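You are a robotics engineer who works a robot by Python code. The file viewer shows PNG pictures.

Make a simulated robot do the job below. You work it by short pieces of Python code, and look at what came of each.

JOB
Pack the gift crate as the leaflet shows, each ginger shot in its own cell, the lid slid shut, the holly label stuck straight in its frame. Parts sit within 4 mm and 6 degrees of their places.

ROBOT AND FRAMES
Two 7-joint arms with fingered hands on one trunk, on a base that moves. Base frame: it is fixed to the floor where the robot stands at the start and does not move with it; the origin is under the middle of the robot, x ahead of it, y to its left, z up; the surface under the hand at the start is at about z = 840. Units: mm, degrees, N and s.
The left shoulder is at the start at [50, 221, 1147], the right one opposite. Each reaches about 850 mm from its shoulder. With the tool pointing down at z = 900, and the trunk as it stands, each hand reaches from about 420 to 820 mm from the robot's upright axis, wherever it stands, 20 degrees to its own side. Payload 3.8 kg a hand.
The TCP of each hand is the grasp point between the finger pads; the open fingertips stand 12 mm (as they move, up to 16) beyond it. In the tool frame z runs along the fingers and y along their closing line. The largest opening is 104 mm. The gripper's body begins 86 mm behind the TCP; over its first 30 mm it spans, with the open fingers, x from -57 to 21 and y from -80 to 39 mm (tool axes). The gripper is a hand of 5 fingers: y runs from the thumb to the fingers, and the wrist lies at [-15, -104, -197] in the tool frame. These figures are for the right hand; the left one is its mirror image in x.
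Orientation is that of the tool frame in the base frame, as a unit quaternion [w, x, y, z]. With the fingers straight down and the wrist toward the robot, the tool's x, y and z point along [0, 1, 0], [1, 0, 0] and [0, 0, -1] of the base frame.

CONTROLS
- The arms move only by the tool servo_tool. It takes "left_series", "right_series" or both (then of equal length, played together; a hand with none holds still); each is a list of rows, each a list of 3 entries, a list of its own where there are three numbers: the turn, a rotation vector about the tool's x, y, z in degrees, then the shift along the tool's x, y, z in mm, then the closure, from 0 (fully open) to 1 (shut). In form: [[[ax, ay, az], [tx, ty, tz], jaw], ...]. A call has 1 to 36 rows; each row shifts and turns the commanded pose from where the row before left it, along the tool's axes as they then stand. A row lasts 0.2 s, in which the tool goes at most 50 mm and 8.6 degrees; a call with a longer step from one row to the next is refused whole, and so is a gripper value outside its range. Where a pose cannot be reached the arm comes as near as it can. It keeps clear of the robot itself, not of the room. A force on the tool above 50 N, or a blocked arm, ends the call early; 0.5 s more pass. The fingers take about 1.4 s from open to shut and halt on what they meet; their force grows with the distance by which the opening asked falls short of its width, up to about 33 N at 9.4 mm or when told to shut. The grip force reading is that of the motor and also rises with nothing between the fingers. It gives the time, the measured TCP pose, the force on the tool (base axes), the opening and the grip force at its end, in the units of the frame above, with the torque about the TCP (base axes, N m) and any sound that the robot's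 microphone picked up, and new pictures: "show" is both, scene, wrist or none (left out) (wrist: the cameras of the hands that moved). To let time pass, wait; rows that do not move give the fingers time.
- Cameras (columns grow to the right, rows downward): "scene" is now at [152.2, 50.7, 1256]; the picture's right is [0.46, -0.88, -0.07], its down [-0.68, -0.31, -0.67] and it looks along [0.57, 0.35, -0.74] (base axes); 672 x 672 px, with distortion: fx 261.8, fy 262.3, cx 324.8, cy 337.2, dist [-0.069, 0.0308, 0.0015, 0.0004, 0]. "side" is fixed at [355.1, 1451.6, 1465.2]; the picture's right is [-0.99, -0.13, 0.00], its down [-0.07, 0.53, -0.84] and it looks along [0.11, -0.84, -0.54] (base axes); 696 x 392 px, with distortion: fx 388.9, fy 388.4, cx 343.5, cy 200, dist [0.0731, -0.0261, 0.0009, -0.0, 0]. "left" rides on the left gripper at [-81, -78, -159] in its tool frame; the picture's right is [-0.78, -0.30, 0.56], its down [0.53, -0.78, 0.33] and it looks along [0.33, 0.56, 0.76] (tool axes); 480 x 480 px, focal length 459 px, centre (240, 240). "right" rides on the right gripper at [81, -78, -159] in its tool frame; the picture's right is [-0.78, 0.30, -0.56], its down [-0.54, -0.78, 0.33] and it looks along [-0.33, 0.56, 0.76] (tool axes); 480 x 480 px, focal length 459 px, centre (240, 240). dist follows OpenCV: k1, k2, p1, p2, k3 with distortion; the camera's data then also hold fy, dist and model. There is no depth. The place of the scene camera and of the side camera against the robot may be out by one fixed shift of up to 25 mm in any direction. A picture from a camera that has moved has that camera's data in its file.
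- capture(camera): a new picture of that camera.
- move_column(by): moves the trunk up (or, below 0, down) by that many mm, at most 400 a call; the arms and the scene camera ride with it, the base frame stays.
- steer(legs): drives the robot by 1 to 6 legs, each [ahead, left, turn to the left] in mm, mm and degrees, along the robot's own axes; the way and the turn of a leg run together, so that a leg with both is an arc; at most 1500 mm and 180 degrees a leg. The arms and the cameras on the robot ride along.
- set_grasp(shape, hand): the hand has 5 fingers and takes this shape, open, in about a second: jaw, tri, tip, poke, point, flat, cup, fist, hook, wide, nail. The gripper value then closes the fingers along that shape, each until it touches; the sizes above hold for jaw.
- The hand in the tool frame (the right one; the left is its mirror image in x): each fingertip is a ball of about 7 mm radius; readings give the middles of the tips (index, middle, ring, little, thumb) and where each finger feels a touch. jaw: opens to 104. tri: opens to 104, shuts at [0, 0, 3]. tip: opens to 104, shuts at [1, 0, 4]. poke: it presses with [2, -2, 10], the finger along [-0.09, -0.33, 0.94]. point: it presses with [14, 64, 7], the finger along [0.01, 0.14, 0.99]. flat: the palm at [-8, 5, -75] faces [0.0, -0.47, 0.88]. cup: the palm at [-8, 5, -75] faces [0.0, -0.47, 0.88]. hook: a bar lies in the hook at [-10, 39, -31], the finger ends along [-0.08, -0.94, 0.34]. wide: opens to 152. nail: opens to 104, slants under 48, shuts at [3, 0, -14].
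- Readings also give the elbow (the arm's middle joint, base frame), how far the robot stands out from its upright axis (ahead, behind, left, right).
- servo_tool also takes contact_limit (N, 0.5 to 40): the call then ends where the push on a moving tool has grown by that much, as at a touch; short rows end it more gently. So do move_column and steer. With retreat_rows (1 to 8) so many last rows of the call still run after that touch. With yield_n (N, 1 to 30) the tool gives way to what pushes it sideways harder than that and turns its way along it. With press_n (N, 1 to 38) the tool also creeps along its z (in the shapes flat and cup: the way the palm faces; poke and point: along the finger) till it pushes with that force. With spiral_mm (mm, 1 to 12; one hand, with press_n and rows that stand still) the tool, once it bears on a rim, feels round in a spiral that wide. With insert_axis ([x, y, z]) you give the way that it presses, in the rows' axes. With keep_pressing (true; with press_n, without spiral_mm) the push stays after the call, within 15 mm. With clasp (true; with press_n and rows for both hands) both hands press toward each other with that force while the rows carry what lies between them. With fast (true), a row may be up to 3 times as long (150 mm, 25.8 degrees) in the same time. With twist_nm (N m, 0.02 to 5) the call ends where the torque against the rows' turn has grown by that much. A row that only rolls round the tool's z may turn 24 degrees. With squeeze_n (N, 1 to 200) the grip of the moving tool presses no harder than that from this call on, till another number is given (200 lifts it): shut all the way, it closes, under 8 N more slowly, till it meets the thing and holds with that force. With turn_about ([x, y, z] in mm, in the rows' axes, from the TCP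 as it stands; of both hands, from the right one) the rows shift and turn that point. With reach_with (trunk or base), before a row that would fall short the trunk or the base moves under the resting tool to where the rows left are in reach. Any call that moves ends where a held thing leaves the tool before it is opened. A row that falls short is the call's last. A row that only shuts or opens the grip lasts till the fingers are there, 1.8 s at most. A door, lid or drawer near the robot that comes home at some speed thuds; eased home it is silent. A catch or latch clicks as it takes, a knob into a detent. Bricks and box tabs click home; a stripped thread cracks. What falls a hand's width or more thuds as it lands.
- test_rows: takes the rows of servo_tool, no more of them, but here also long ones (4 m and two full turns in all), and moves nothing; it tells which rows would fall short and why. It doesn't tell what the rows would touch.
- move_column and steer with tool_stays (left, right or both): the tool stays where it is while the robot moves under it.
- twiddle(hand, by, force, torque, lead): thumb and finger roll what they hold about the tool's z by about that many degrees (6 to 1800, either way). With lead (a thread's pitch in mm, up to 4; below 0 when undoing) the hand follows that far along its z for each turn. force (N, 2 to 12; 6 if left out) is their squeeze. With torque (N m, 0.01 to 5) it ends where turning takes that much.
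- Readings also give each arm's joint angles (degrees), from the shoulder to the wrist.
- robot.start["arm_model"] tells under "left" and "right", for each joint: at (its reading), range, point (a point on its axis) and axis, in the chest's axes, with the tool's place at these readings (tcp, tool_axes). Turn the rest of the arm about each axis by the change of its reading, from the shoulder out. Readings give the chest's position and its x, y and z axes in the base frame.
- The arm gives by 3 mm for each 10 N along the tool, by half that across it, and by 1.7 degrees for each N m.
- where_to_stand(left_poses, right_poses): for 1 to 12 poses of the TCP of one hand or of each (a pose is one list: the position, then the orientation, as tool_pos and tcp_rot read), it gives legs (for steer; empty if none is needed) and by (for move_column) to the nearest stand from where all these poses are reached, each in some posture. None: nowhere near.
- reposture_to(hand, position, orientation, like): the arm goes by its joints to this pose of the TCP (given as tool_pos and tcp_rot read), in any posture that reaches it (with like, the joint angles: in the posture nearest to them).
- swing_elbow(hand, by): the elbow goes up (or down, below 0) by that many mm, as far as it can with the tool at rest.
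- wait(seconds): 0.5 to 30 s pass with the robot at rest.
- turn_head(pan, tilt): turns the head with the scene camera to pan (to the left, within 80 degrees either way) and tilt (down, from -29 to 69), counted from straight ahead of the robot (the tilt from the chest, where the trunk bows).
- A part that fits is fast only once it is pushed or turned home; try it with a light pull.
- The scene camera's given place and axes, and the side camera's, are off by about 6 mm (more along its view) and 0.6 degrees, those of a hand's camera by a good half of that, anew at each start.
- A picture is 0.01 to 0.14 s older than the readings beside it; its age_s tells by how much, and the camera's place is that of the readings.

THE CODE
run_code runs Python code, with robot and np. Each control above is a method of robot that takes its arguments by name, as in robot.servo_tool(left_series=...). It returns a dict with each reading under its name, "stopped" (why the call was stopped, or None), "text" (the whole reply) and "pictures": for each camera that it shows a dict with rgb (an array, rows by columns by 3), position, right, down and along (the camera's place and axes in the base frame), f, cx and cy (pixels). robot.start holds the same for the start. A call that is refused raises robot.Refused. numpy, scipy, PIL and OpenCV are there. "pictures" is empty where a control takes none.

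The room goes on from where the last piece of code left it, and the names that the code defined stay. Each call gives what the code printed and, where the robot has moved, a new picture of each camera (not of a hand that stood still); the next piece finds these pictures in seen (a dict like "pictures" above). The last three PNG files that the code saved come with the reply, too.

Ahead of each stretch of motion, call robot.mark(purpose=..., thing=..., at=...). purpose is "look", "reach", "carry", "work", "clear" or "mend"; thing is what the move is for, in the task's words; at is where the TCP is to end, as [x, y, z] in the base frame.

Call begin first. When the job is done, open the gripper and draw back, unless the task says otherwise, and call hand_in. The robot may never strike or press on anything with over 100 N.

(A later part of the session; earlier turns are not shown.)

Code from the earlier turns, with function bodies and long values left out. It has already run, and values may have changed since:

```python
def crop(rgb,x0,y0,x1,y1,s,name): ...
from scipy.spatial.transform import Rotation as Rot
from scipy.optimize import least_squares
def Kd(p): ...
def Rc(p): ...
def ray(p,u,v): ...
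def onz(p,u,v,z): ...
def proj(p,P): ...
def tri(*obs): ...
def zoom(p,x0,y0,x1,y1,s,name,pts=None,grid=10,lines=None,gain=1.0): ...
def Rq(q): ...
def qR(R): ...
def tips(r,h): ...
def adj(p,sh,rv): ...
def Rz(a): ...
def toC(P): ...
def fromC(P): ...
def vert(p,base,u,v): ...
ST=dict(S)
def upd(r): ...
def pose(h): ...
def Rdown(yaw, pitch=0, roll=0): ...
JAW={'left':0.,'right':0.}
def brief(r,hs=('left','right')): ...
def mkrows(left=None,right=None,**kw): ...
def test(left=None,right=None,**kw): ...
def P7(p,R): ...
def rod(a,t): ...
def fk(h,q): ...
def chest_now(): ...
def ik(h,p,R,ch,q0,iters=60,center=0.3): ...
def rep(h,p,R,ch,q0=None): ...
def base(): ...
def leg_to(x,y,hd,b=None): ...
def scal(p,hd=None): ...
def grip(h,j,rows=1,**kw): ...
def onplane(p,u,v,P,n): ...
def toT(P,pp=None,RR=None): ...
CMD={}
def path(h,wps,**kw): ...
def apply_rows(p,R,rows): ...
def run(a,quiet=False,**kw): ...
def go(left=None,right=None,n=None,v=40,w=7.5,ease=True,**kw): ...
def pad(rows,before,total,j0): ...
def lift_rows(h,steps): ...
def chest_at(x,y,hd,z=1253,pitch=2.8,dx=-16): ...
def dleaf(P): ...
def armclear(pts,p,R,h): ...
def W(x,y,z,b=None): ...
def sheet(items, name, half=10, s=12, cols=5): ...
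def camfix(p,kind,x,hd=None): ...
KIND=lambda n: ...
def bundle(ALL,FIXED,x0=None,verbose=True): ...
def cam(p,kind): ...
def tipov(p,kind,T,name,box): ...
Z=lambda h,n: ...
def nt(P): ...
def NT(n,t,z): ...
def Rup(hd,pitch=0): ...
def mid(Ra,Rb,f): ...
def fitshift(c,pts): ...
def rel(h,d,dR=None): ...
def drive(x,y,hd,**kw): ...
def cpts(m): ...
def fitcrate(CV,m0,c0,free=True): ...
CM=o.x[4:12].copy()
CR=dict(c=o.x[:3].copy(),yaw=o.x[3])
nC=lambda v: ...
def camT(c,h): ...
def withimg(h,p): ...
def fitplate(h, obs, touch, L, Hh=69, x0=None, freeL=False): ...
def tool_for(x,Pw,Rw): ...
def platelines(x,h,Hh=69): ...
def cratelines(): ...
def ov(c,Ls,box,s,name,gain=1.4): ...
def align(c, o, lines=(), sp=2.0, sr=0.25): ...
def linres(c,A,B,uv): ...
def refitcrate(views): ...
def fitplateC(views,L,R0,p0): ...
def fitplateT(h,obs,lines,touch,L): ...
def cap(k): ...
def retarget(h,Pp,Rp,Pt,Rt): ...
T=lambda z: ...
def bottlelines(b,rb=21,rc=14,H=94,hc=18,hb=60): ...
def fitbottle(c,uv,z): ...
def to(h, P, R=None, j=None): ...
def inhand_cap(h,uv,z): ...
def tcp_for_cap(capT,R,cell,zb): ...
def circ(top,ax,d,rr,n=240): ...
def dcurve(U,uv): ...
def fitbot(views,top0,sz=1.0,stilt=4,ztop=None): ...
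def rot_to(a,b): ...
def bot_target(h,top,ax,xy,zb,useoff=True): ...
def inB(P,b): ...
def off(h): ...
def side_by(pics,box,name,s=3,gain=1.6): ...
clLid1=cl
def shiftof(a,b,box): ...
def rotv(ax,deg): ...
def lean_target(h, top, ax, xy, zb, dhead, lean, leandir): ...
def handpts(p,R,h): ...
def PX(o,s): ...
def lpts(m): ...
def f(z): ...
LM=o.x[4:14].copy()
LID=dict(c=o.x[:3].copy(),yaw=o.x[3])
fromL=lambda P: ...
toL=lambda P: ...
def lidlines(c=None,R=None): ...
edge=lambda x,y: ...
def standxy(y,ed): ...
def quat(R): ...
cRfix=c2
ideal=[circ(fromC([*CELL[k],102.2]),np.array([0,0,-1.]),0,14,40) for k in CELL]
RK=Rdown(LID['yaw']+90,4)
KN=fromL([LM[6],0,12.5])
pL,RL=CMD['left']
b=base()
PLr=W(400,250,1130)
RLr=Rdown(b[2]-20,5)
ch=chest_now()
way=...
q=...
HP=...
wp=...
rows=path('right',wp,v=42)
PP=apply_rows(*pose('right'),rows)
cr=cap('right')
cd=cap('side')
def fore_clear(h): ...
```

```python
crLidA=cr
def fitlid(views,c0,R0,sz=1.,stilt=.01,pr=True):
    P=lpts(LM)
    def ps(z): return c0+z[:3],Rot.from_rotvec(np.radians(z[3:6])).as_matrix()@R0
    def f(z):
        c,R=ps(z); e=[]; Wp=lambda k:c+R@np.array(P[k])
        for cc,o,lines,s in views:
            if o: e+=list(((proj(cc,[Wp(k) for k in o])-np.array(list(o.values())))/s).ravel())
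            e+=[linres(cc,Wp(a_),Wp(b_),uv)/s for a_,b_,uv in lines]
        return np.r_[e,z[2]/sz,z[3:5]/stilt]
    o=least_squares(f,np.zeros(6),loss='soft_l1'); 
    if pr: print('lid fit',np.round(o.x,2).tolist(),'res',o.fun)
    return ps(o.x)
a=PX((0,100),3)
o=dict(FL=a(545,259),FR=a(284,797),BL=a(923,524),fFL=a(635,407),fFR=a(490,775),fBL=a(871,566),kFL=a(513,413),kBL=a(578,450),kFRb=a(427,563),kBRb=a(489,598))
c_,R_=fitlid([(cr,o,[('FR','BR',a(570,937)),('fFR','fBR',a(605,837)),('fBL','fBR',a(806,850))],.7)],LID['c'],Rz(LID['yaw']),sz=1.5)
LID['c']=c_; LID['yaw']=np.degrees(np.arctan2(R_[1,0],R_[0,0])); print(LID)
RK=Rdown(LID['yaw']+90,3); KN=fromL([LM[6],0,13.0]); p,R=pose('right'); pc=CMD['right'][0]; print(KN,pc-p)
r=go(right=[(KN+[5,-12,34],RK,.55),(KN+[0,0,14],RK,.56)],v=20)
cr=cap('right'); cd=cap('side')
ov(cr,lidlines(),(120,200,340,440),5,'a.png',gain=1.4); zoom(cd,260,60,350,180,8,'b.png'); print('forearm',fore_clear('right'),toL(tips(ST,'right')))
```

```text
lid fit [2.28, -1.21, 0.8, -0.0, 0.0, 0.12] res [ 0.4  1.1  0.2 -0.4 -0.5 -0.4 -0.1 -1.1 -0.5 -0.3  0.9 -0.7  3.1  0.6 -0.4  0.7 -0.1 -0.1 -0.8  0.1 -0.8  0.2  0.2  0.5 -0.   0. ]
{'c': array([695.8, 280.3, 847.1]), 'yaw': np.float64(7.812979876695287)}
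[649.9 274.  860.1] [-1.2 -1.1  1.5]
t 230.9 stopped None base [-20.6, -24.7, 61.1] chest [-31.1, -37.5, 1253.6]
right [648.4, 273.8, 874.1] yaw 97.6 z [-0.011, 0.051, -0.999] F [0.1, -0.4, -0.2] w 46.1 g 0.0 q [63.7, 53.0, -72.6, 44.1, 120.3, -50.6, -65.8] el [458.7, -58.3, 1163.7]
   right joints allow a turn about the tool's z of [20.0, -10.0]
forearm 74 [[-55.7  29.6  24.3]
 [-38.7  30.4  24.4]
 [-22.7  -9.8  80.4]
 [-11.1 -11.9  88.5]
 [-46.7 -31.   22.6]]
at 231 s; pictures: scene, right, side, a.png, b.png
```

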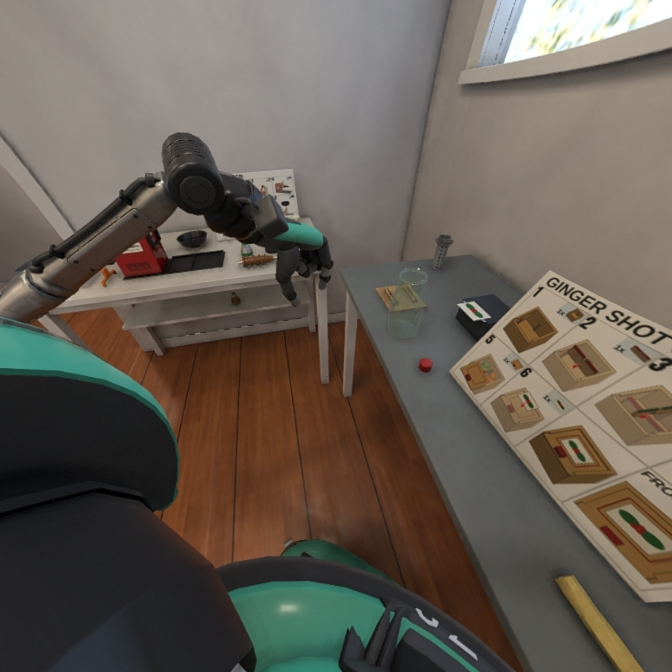

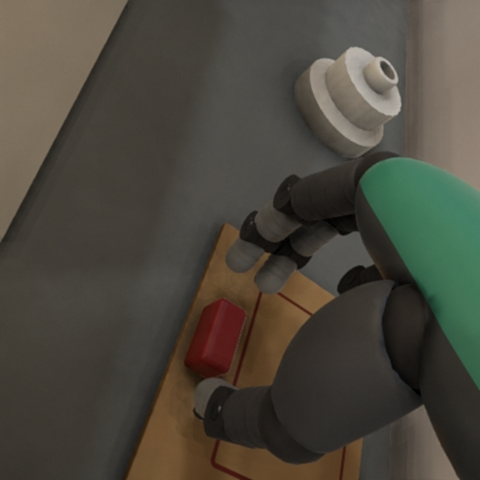

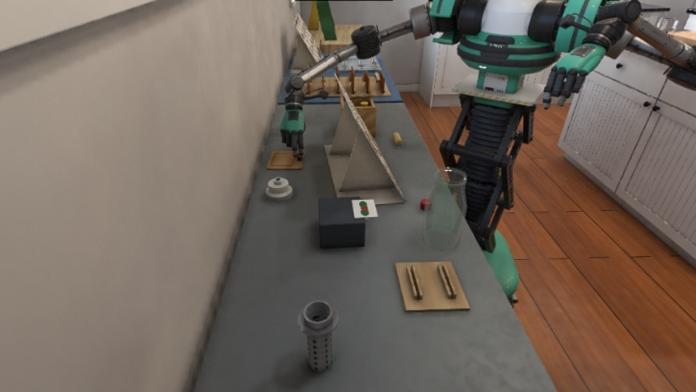

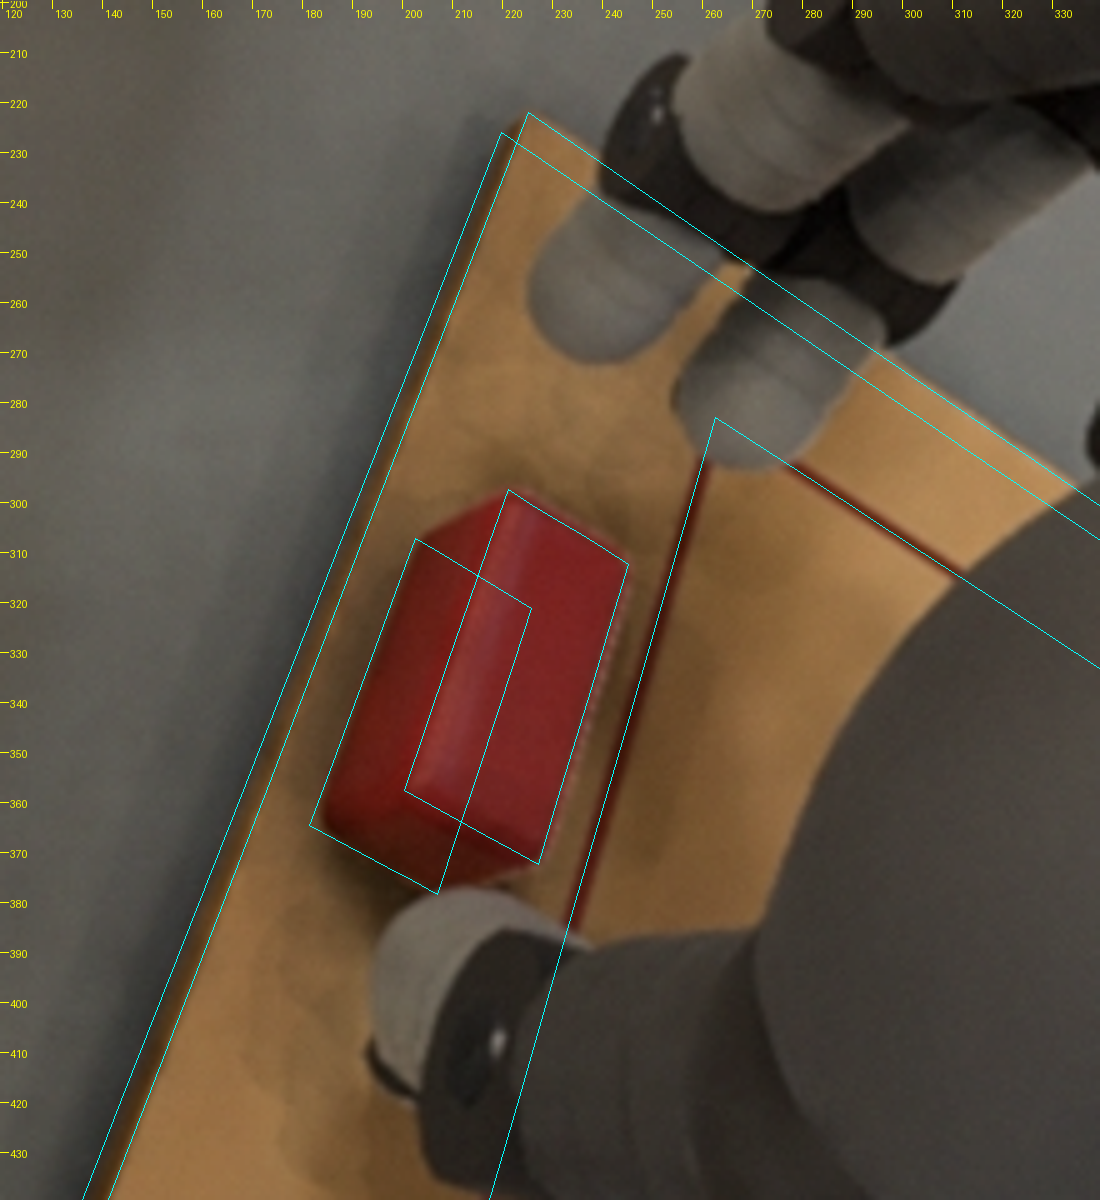

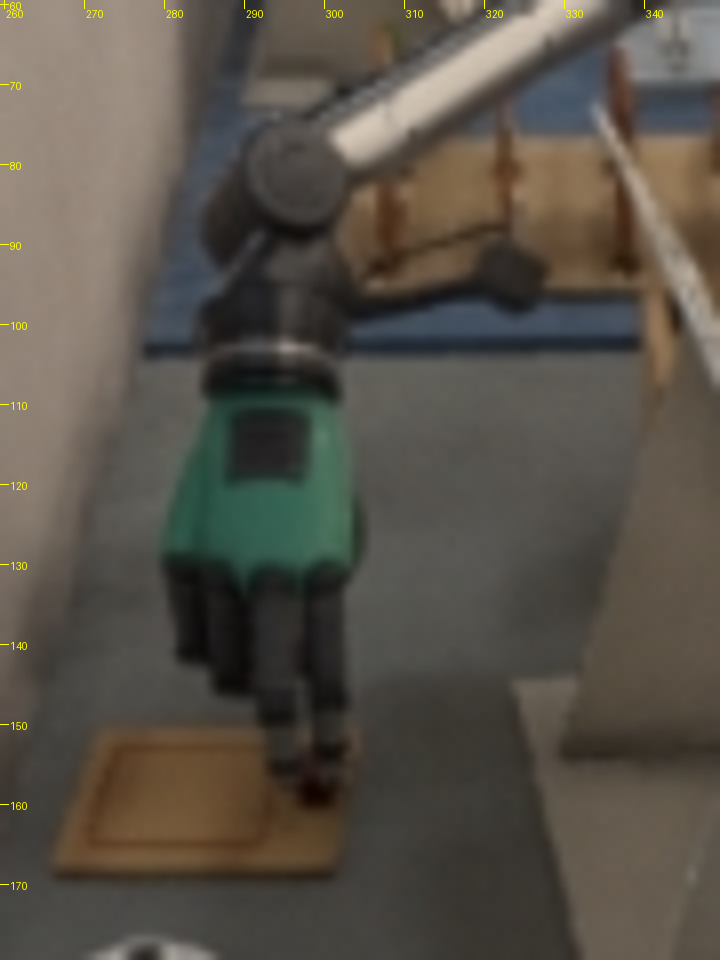

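```python
print(proj(cr,tips(ST,'right'))[[0,1,4]])
for uv,t in zip(((239,258),(268,280),(211,394)),tips(ST,'right')[[0,1,4]]): print(toL(onz(cr,*uv,t[2])))
dd=Rz(LID['yaw'])@np.array([1.0,0.3,-13.8])
r=go(right=[rel('right',dd)+(.6,)],v=4,contact_limit=3)
cr=cap('right'); ov(cr,lidlines(),(150,210,340,420),5,'a.png',gain=1.6); print('forearm',fore_clear('right'),toL(tips(ST,'right'))[[0,1,4]])
```

```text
[[235.9 262.4]
 [265.1 279.7]
 [209.1 400.9]]
[-55.   32.6  24.3]
[-37.2  31.2  24.4]
[-46.8 -28.3  22.6]
t 232.1 stopped None base [-20.6, -24.7, 61.1] chest [-31.0, -37.4, 1253.6]
right [650.6, 274.3, 860.2] yaw 97.6 z [-0.011, 0.051, -0.999] F [-0.2, 0.2, 0.2] w 42.0 g 0.0 q [62.5, 50.6, -71.5, 40.0, 121.0, -50.8, -68.6] el [453.9, -52.7, 1158.8]
   right joints allow a turn about the tool's z of [20.0, -10.0]
forearm 73 [[-54.   28.2  10.2]
 [-37.9  29.1  10. ]
 [-45.3 -29.    7.9]]
at 232 s; pictures: scene, right, side, a.png
```

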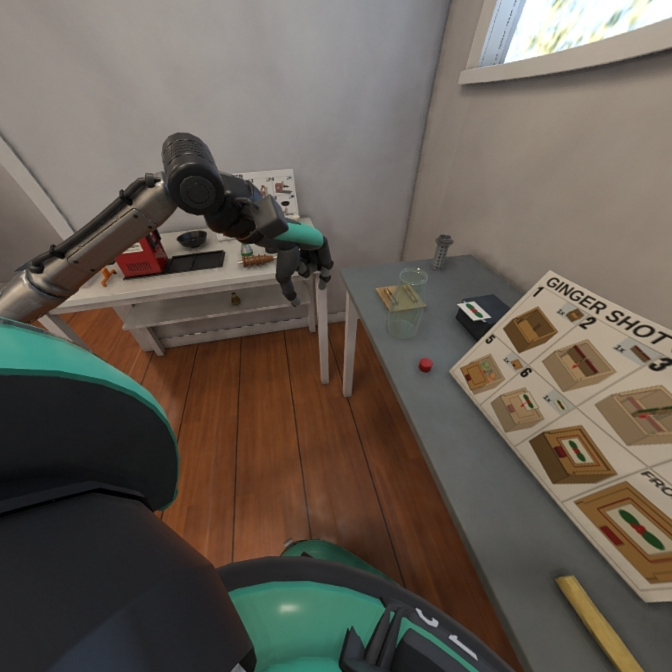

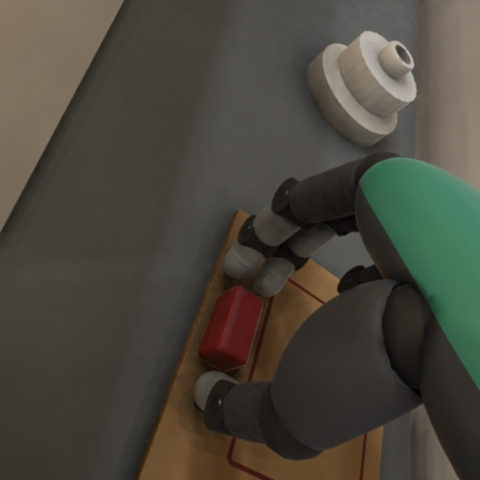

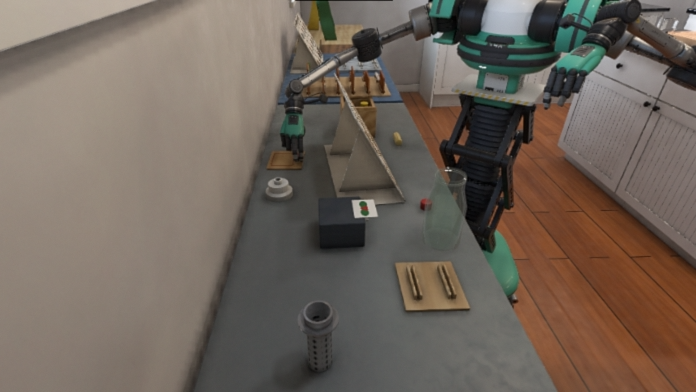

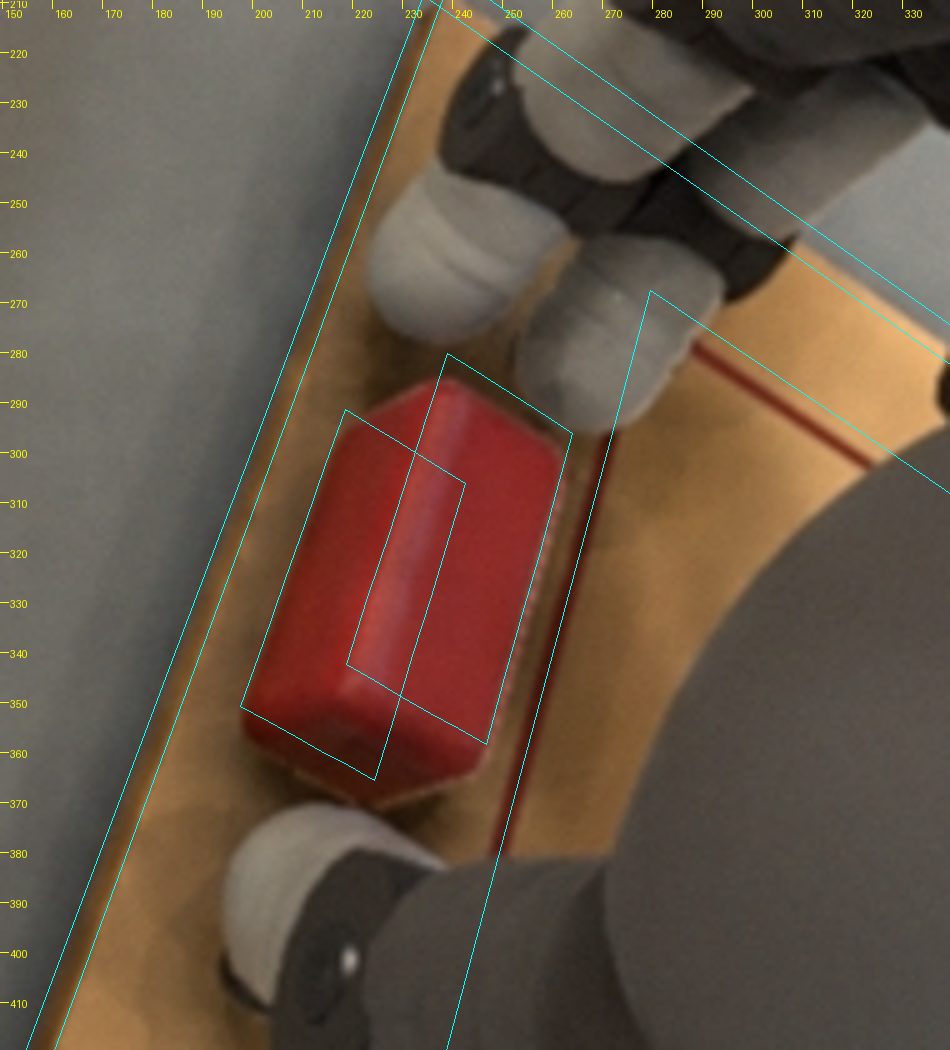

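```python
grip('right',1.0,squeeze_n=11)
crG0=cap('right'); pG0=pose('right')
robot.mark(purpose='carry',thing='lid',at=fromC([-156,0,124]).tolist())
rows,_=lift_rows('right',[2,4,5,5]); r=run({'right_series':rows})
cr=cap('right'); cd=cap('side')
side_by([crG0,cr],(120,180,400,480),'a.png',s=2.5,gain=1.6); zoom(cd,260,120,320,180,12,'b.png')
```

```text
t 233.6 stopped None base [-20.6, -24.7, 61.1] chest [-31.1, -37.4, 1253.6]
right [650.7, 274.3, 860.3] yaw 97.4 z [-0.011, 0.051, -0.999] F [-0.5, -0.2, -0.7] w 28.9 g 10.5 q [62.5, 50.6, -71.6, 40.1, 121.0, -50.7, -68.6] el [453.9, -52.7, 1158.8]
   left_mean force [-0.23, -0.19, -0.14]
   right_mean force [-0.05, 0.15, 0.04]
   right_touch [[8.9, 17.0, 3.2], [-7.5, 16.2, 2.3], None, None, [0.4, -15.9, 3.4]]
   right joints allow a turn about the tool's z of [20.0, -10.0]
[[8.7, 19.6, 4.0], [-9.2, 20.6, 3.3], [-24.9, -7.1, -60.8], [-36.2, -8.2, -66.2], [-0.2, -22.1, 2.8]]
t 234.9 stopped None base [-20.6, -24.7, 61.1] chest [-31.0, -37.4, 1253.6]
right [651.2, 272.8, 876.9] yaw 97.6 z [-0.011, 0.051, -0.999] F [0.5, -0.7, 0.1] w 28.9 g 11.0 q [63.6, 52.9, -71.6, 43.6, 119.7, -51.2, -65.9] el [458.9, -58.2, 1162.0]
   right_touch [[9.4, 16.0, 3.2], [-6.3, 16.0, 2.6], None, None, [0.2, -16.3, 3.6]]
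   right joints allow a turn about the tool's z of [20.0, -10.0]
at 235 s; pictures: scene, right, side, a.png, b.png
```

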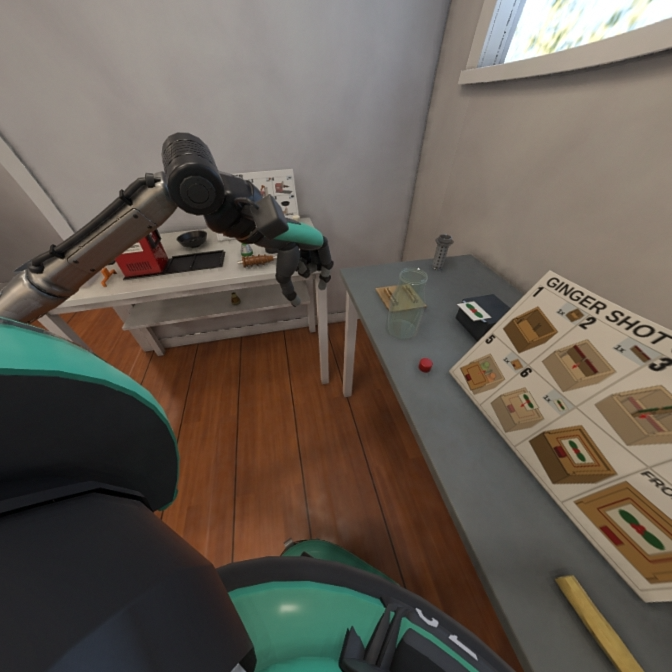

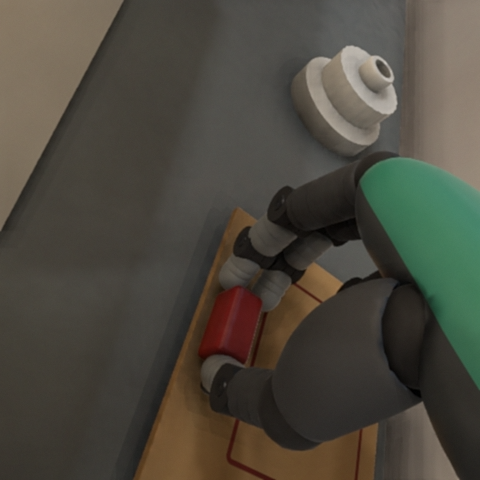

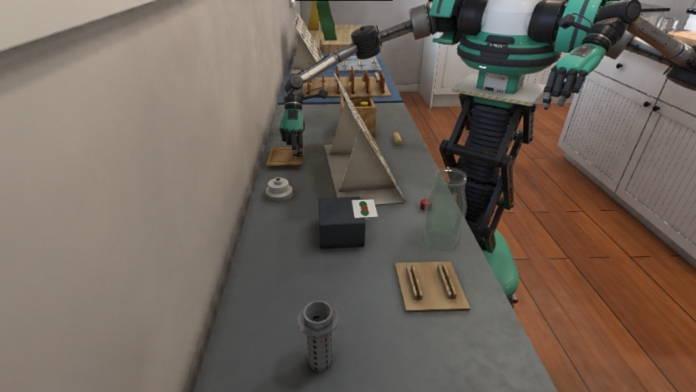

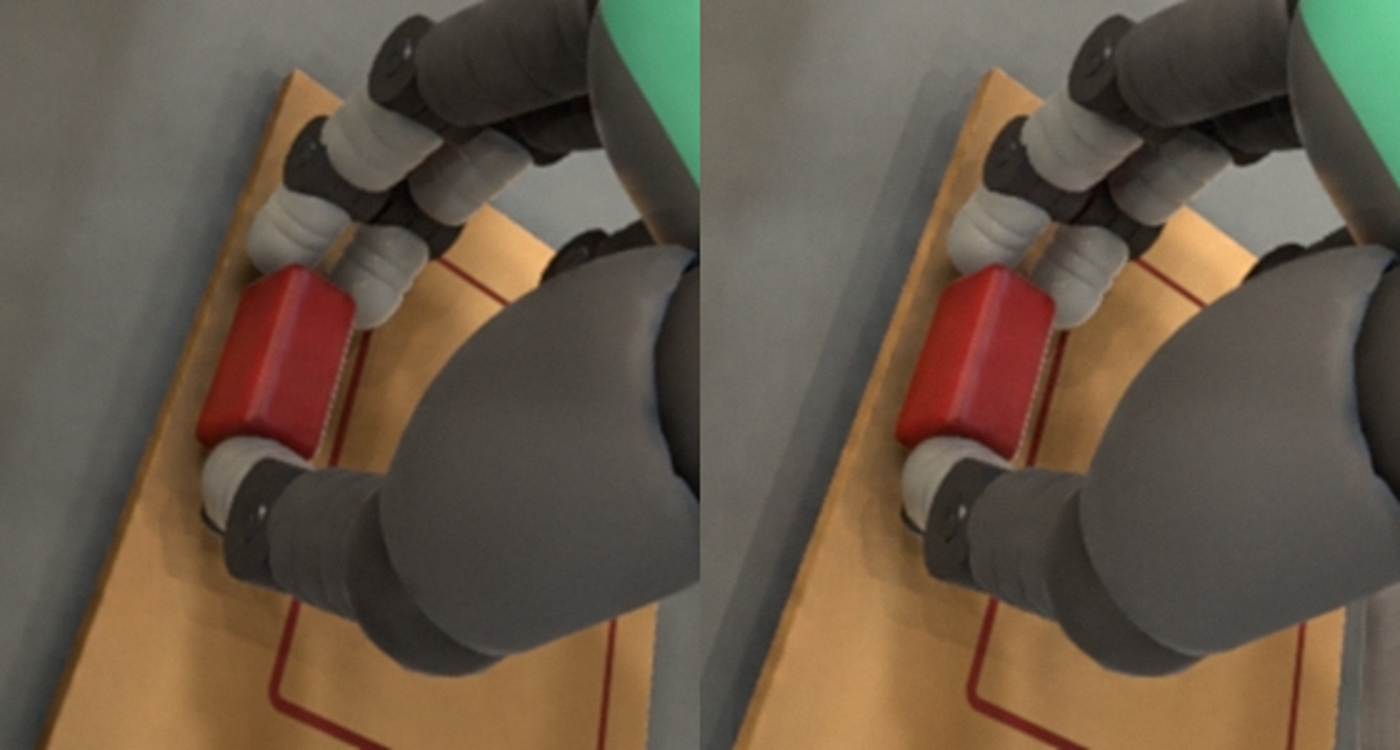

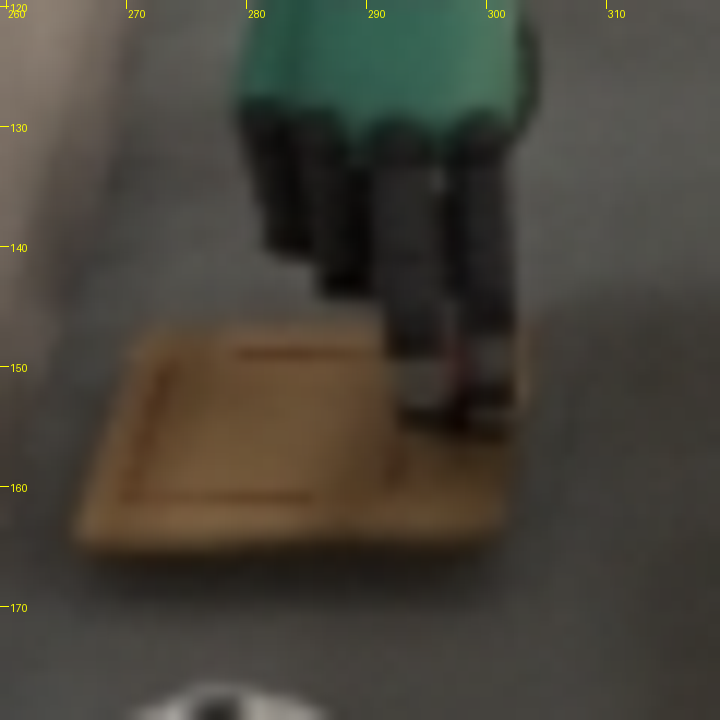

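```python
crG1=cr
Wa,Wb=onz(crLidA,364,30,841),onz(crLidA,301,472,841); Wc=onz(clLid1,470,95,841); print(Wa,Wb,Wc,nt(Wa),nt(Wb),nt(Wc))
print([nt(fromL(lpts(LM)[k])) for k in('BL','BR')])
zoom(crG0,120,190,400,480,4,'a.png',gain=1.8); zoom(crG1,120,190,400,480,4,'b.png',gain=1.8)
```

```text
[701.2 771.3 841. ] [793.2 227.1 841. ] [808.9 129.1 841. ] [ 599.4 -257.9  841. ] [ 596.6 -809.9  841. ] [ 595.2 -909.1  841. ]
[array([ 570.3, -677.1,  847.1]), array([ 565.5, -808.6,  847.1])]
at 235 s; pictures: a.png, b.png
```

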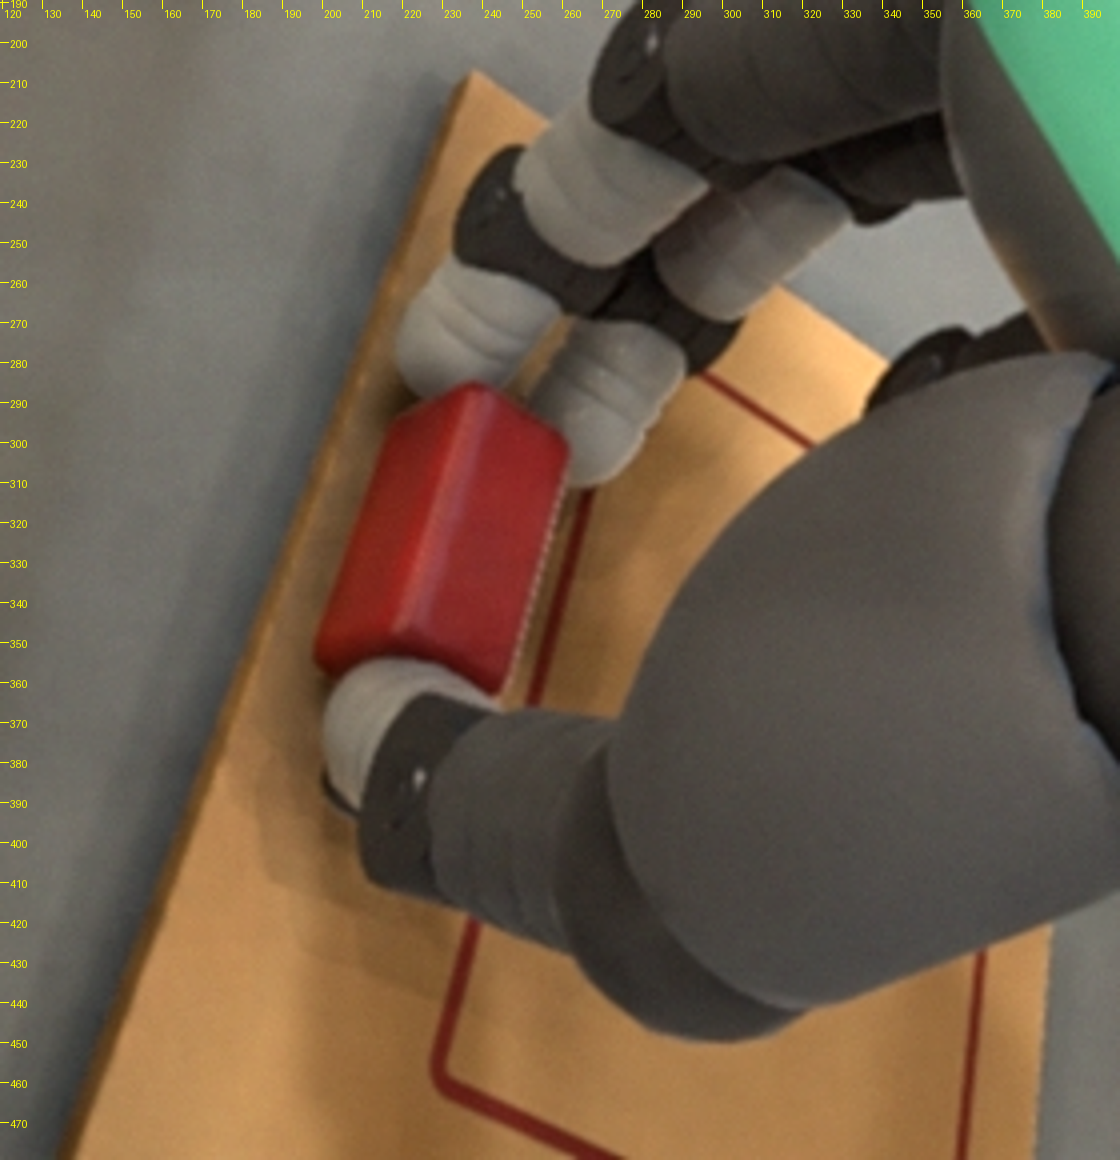

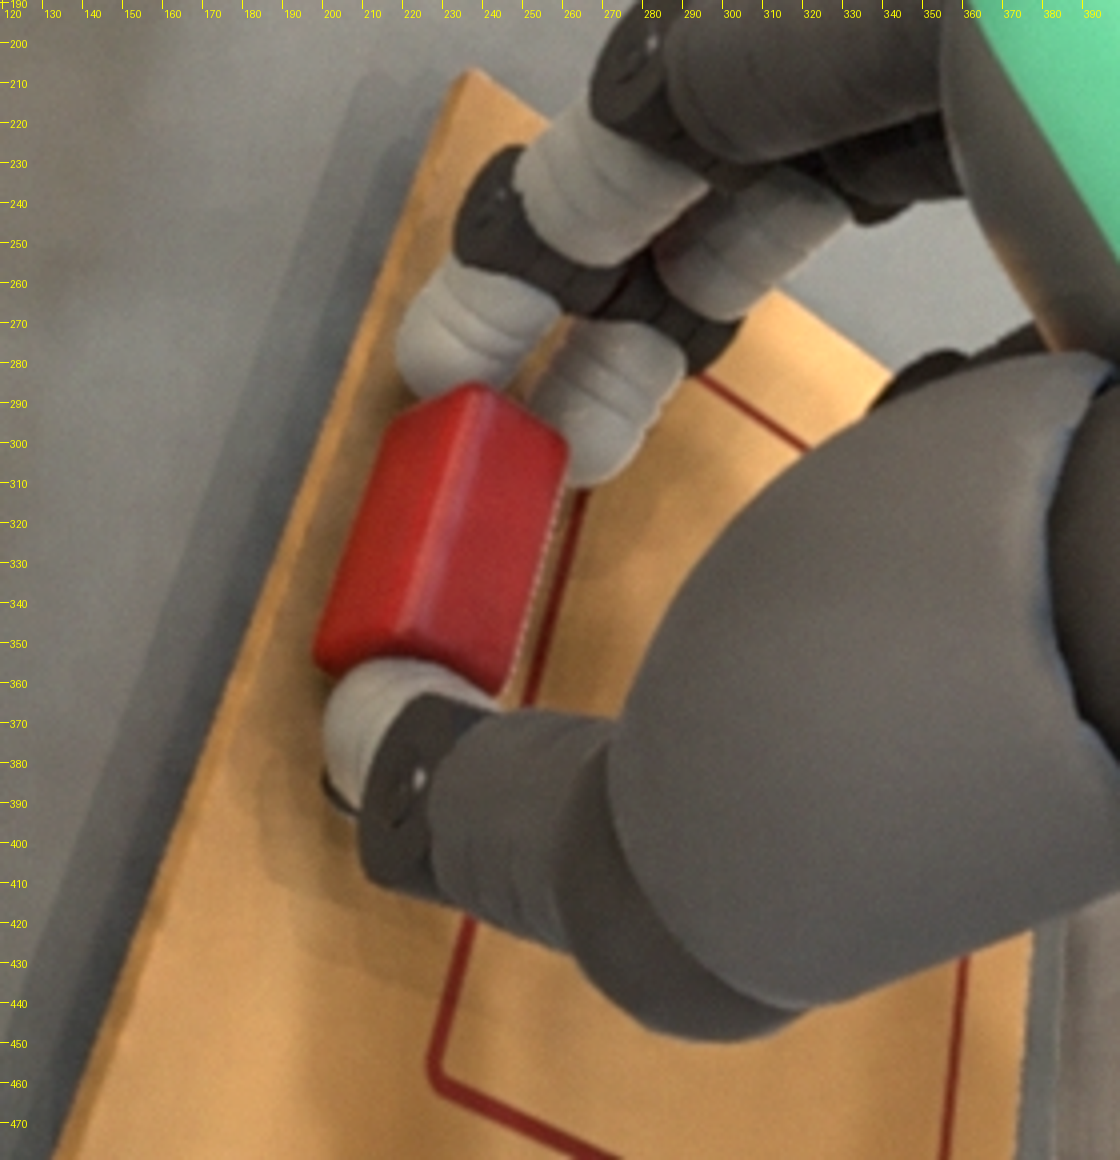

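```python
a=PX((120,190),4)
o0=dict(FL=a(473,68),fFR=a(434,1080),kFL=a(478,379),kBL=a(574,439))
l0=[('FL','FR',a(76,1150)),('FL','BL',a(782,286)),('FL','BL',a(886,361)),('fFL','fBL',a(705,375)),('fFL','fBL',a(810,445)),('fFL','fFR',a(587,495)),('fFL','fFR',a(535,700)),('fFR','fBR',a(610,1156)),('fBL','fBR',a(981,955)),('fBL','fBR',a(962,1150)),('BL','BR',a(1053,930)),('BL','BR',a(1036,1150))]
c0,R0=fitlid([(crG0,o0,l0,.7)],LID['c'],Rz(LID['yaw']),sz=1.5,stilt=.3)
o1=dict(FL=a(472,67),fFR=a(430,1078),kFL=a(478,379),kBL=a(572,440))
l1=[('FL','FR',a(74,1150)),('FL','BL',a(778,290)),('FL','BL',a(890,372)),('fFL','fBL',a(703,378)),('fFL','fBL',a(805,447)),('fFL','fFR',a(583,495)),('fFL','fFR',a(530,700)),('fFR','fBR',a(605,1156)),('fBL','fBR',a(964,960)),('fBL','fBR',a(945,1150)),('BL','BR',a(1033,935)),('BL','BR',a(1015,1150))]
p,R=pose('right'); LT=(pG0[1].T@(c0-pG0[0]),pG0[1].T@R0)
c1_,R1_=fitlid([(crG1,o1,l1,.7)],p+R@LT[0],R@LT[1],sz=2,stilt=3)
LT=(R.T@(c1_-p),R.T@R1_); print(LT[0],Rot.from_matrix(R1_).as_euler('ZYX',degrees=True))
J=JAW['right']; Rk=CMD['right'][1]; RI=Rz(CR['yaw'])@LT[1].T
wp=[(np.array([667,185,903.]),Rk,J),(np.array([680,75,965.]),Rk,J),(np.array([630,0,1020.]),mid(Rk,RI,.6),J),(np.array([520,-25,1030.]),RI,J)]
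rows=path('right',wp,v=26); PP=apply_rows(*CMD['right'],rows)
LC=np.array([lpts(LM)[k] for k in ('FLb','FRb','BLb','BRb')])
for p,R in PP:
    X=p+(LT[0]+LC@LT[1].T)@R.T; print(p,round(dleaf(p+HP@R.T).min()),round(dleaf(X).min()),'wall',round(597-max(nt(x)[0] for x in X)),'crate',toC(X[1]))
print(robot.test_rows(right_series=rows)['text'][:100])
```

```text
lid fit [0.33, -1.68, -0.53, -0.17, 0.24, 0.05] res [ 0.9  0.3 -0.2 -1.1 -2.2 -0.6 -0.7  0.8  0.8 -0.2  0.1  0.7  0.5  0.4 -0.5 -1.2  0.8  0.6 -0.3 -0.4 -0.4 -0.6  0.8]
lid fit [-1.14, 4.09, -0.49, -0.14, 1.6, 0.13] res [ 0.7 -0.3 -0.3 -0.9 -1.5 -0.6 -0.   0.7  1.5 -0.1 -0.3  0.6 -0.1  0.  -0.4 -0.9  0.5  0.3 -0.2 -0.1 -0.2 -0.   0.5]
[-45.1   1.8  14.1] [ 8.1  1.9 -0. ]
[654.4 256.8 880.2] 47 220 wall 27 crate [207.  168.8  21.4]
[658.3 236.9 885.4] 48 216 wall 27 crate [207.1 148.5  26.6]
[662.2 215.  892.2] 57 211 wall 27 crate [207.  126.3  33.4]
[666.  191.5 900.5] 68 208 wall 27 crate [206.4 102.5  41.7]
[669.7 166.7 910.9] 82 206 wall 28 crate [205.4  77.5  52.1]
[673.7 140.7 924.3] 97 202 wall 28 crate [204.6  51.2  65.5]
[677.3 114.3 939.9] 116 191 wall 29 crate [203.2  24.5  81.1]
[679.6  88.5 956.3] 114 179 wall 31 crate [200.7  -1.3  97.5]
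[678.6  63.6 972.8] 112 167 wall 37 crate [195.4 -25.6 114. ]
[667.5  38.  992.2] 110 149 wall 52 crate [180.3 -48.8 133.3]
[ 649.9   15.5 1009.7] 111 131 wall 74 crate [159.4 -67.7 150.7]
[ 631.     0.6 1019.7] 113 118 wall 95 crate [138.5 -79.1 160.7]
[ 611.3   -8.5 1023.7] 113 106 wall 117 crate [117.8 -84.4 164.6]
[ 588.7  -15.9 1026.6] 110 96 wall 140 crate [ 94.5 -87.5 167.5]
[ 565.   -21.2 1028.6] 109 87 wall 164 crate [ 70.5 -88.4 169.5]
[ 541.8  -24.1 1029.7] 110 81 wall 187 crate [ 47.3 -87.  170.5]
[ 520.  -25. 1030.] 109 78 wall 208 crate [ 25.9 -83.9 170.8]
every row is in reach
right fingertips at the last pose, as now bent (base frame): [[507.0, -7.0, 10
at 235 s; pictures: scene, side
```

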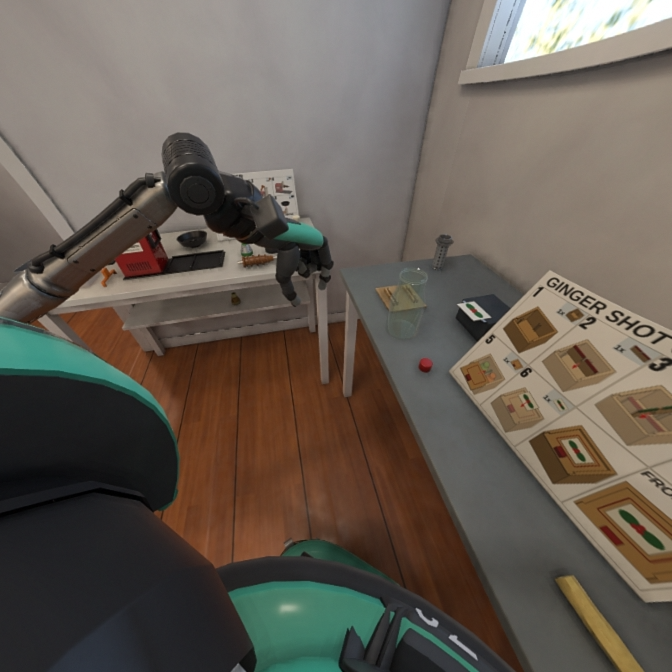

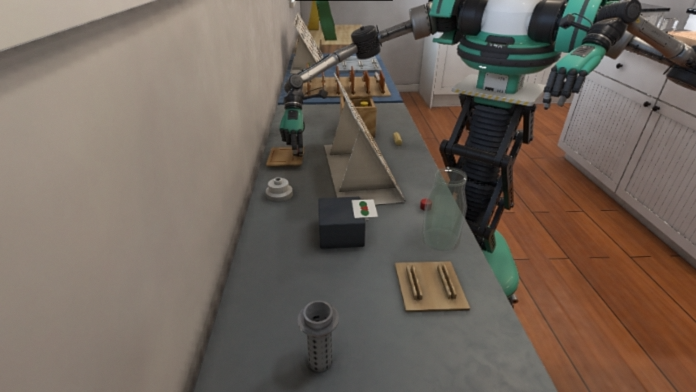

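```python
r=run({'right_series':rows})
cr=cap('right'); side_by([crG1,cr],(120,180,400,480),'a.png',s=2.5,gain=1.6)
q=np.array(ST['right_joint angles']); b=np.array(base()); P,R=pose('right')
def lid_tcp(xb,y,zb,pitch=0,yaw=0,roll=0):
    # lid's leading (back) bottom edge middle at crate (xb,y,zb); pitch>0: leading edge low
    Rl=Rz(CR['yaw']+yaw)@Rot.from_euler('y',pitch,degrees=True).as_matrix()@Rot.from_euler('x',roll,degrees=True).as_matrix()
    c=fromC([xb,y,zb])-Rl@np.array([LM[1]/2,0,-LM[2]]); Rt=Rl@LT[1].T
    return c-Rt@LT[0],Rt
for S_ in ((-100,-60,20),(-120,-60,30),(-100,-20,30),(-130,0,20),(-100,-100,30)):
    qq=q; out=[]
    for f_ in (.33,.66,1):
        qq,e,mg,pts=ik('right',P,R,chest_at(*(b+(np.array(S_)-b)*f_),z=1256),qq,center=.05); out.append((round(e),round(mg)))
    for xb in (-70,53):
        Pt,Rt=lid_tcp(xb,0,107); qq,e,mg,pts=ik('right',Pt,Rt,chest_at(*S_,z=1256),qq,center=.05); out.append((round(e),round(mg),qq.round().tolist(),pts[3].round().tolist()))
    print(S_,out)
```

```text
t 238.9 stopped None base [-20.6, -24.7, 61.1] chest [-30.9, -37.5, 1253.6]
right [517.6, -25.1, 1027.8] yaw 100.0 z [0.021, 0.054, -0.998] F [0.5, 0.2, -0.6] w 28.9 g 10.7 q [60.0, 130.1, -79.8, 118.8, 143.2, -46.3, -75.7] el [327.2, -349.0, 1344.8]
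   right_touch [[8.8, 15.7, 2.2], [-6.7, 15.5, 2.8], None, None, [0.2, -16.4, 2.7]]
   right joints allow a turn about the tool's z of [50.0, -150.0]
(-100, -60, 20) [(0, 36), (0, 46), (0, 36), (0, 25, [47.0, 63.0, -56.0, 119.0, 91.0, -58.0, -38.0], [195.0, -455.0, 1157.0]), (0, 47, [56.0, 47.0, -55.0, 88.0, 95.0, -68.0, -52.0], [239.0, -380.0, 1138.0])]
(-120, -60, 30) [(0, 34), (0, 48), (0, 39), (0, 21, [44.0, 80.0, -56.0, 123.0, 99.0, -48.0, -40.0], [206.0, -455.0, 1210.0]), (0, 51, [51.0, 62.0, -51.0, 93.0, 101.0, -63.0, -53.0], [247.0, -388.0, 1161.0])]
(-100, -20, 30) [(0, 33), (0, 43), (0, 41), (0, 15, [44.0, 91.0, -60.0, 129.0, 107.0, -42.0, -47.0], [198.0, -442.0, 1250.0]), (0, 43, [48.0, 72.0, -53.0, 101.0, 107.0, -59.0, -55.0], [247.0, -386.0, 1186.0])]
(-130, 0, 20) [(0, 34), (0, 44), (0, 32), (0, 29, [45.0, 72.0, -53.0, 115.0, 103.0, -58.0, -51.0], [144.0, -423.0, 1181.0]), (0, 43, [55.0, 51.0, -51.0, 83.0, 100.0, -72.0, -62.0], [201.0, -341.0, 1145.0])]
(-100, -100, 30) [(0, 35), (0, 50), (0, 41), (0, 20, [45.0, 73.0, -57.0, 124.0, 89.0, -50.0, -29.0], [242.0, -472.0, 1184.0]), (0, 48, [52.0, 57.0, -54.0, 96.0, 96.0, -62.0, -46.0], [275.0, -408.0, 1153.0])]
at 239 s; pictures: scene, right, side, a.png
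```

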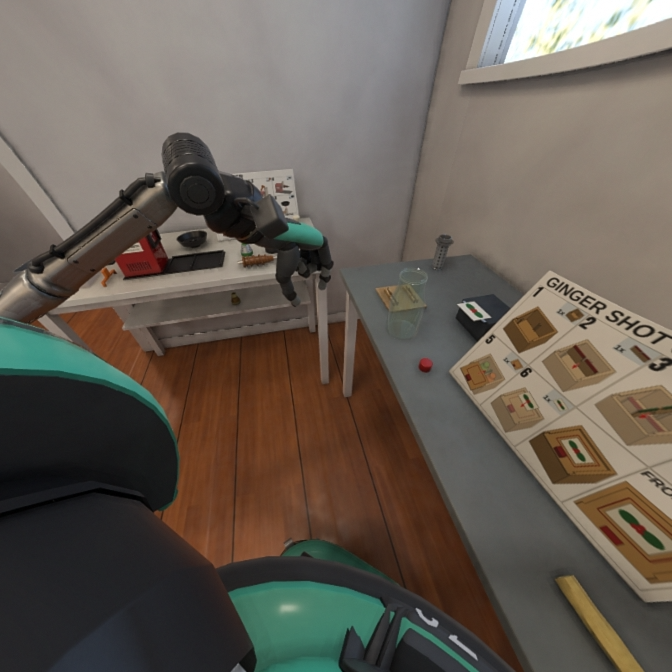

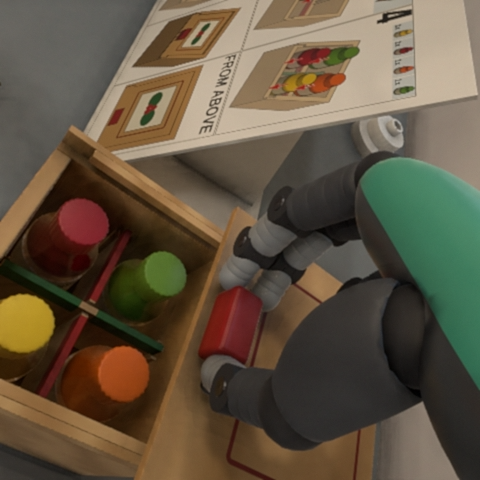

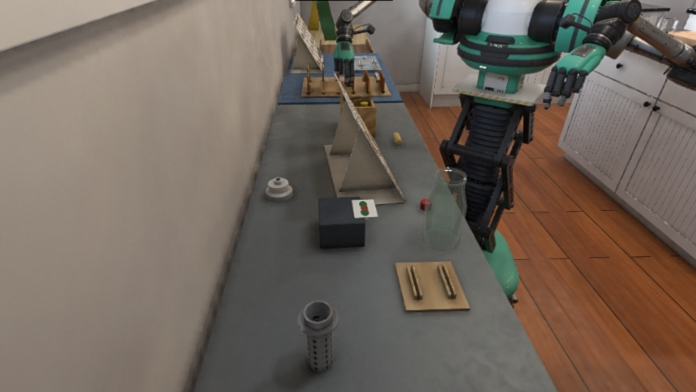

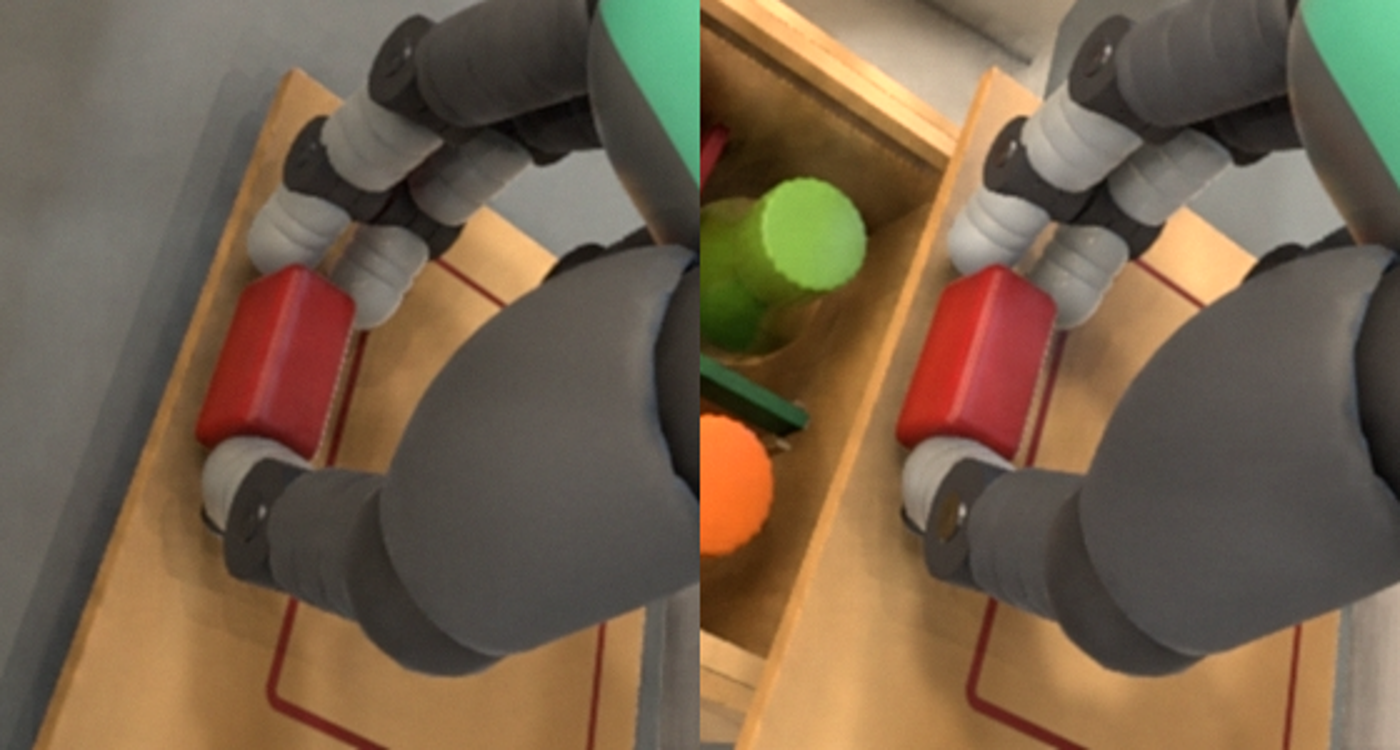

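```python
cl=cap('left'); cs=cap('scene'); b=np.array(base())
def moved(c,S_):
    d=dict(c); dR=Rz(S_[2]-b[2]); d['position']=dR@(np.array(c['position'])-[b[0],b[1],0])+[S_[0],S_[1],0]
    for k in('right','down','along'): d[k]=dR@np.array(c[k])
    return d
Pm=cpts(CM); q=np.array(ST['right_joint angles']); P,R=pose('right')
for S_ in ((-100,-60,10),(-100,-100,5),(-100,-120,0),(-80,-140,5),(-80,-180,8),(-60,-100,0),(-60,-140,0)):
    c_=moved(cl,S_); qq=q; out=[]
    for f_ in (.33,.66,1):
        qq,e,mg,pts=ik('right',P,R,chest_at(*(b+(np.array(S_)-b)*f_),z=1256),qq,center=.05); out.append((round(e),round(mg)))
    for xb in (-70,53):
        Pt,Rt=lid_tcp(xb,0,107); qq,e,mg,pts=ik('right',Pt,Rt,chest_at(*S_,z=1256),qq,center=.05); out.append((round(e),round(mg)))
    Pt,Rt=lid_tcp(-70,0,107)
    print(S_,round(edge(*S_[:2])),out,'TCP',W(400,250,1130,S_)[:2],'\n   FL,FR,BL',proj(c_,fromC([Pm['ledL'],Pm['ledR'],Pm['BLt']])).round().tolist(),'hand',proj(c_,Pt+np.array([[-58,45,-60],[-50,50,-100],[20,50,-100],[-9,30,0]])@Rt.T).round().tolist())
```

```text
(-100, -60, 10) 333 [(0, 39), (0, 40), (0, 33), (0, 34), (0, 43)] TCP [250.5 255.7] 
   FL,FR,BL [[487.0, 83.0], [601.0, -50.0], [366.0, 44.0]] hand [[569.0, -19.0], [578.0, -74.0], [746.0, -64.0], [665.0, 54.0]]
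(-100, -100, 5) 340 [(0, 41), (0, 38), (10, 2), (1170, 0), (1167, 0)] TCP [276.7 183.9] 
   FL,FR,BL [[416.0, 163.0], [512.0, 33.0], [304.0, 120.0]] hand [[473.0, 84.0], [470.0, 45.0], [614.0, 71.0], [572.0, 146.0]]
(-100, -120, 0) 343 [(0, 42), (0, 37), (40, 0), (1128, 0), (1143, 0)] TCP [300. 130.] 
   FL,FR,BL [[374.0, 227.0], [456.0, 95.0], [262.0, 182.0]] hand [[417.0, 164.0], [407.0, 135.0], [544.0, 170.0], [520.0, 217.0]]
(-80, -140, 5) 327 [(0, 39), (0, 39), (2, 12), (0, 42), (0, 35)] TCP [296.7 143.9] 
   FL,FR,BL [[397.0, 210.0], [495.0, 78.0], [286.0, 158.0]] hand [[449.0, 146.0], [442.0, 114.0], [586.0, 158.0], [552.0, 207.0]]
(-80, -180, 8) 334 [(0, 39), (0, 40), (7, 6), (1137, 0), (847, 0)] TCP [281.3 123.2] 
   FL,FR,BL [[376.0, 215.0], [478.0, 89.0], [274.0, 158.0]] hand [[418.0, 160.0], [406.0, 132.0], [530.0, 184.0], [517.0, 222.0]]
(-60, -100, 0) 300 [(0, 39), (0, 38), (0, 20), (0, 37), (0, 37)] TCP [340. 150.] 
   FL,FR,BL [[428.0, 233.0], [517.0, 90.0], [299.0, 184.0]] hand [[497.0, 164.0], [498.0, 131.0], [683.0, 171.0], [607.0, 223.0]]
(-60, -140, 0) 307 [(0, 39), (0, 39), (3, 8), (0, 42), (0, 31)] TCP [340. 110.] 
   FL,FR,BL [[393.0, 272.0], [481.0, 130.0], [271.0, 217.0]] hand [[448.0, 219.0], [441.0, 195.0], [608.0, 251.0], [559.0, 275.0]]
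at 239 s; pictures: none, as the robot has not moved
```

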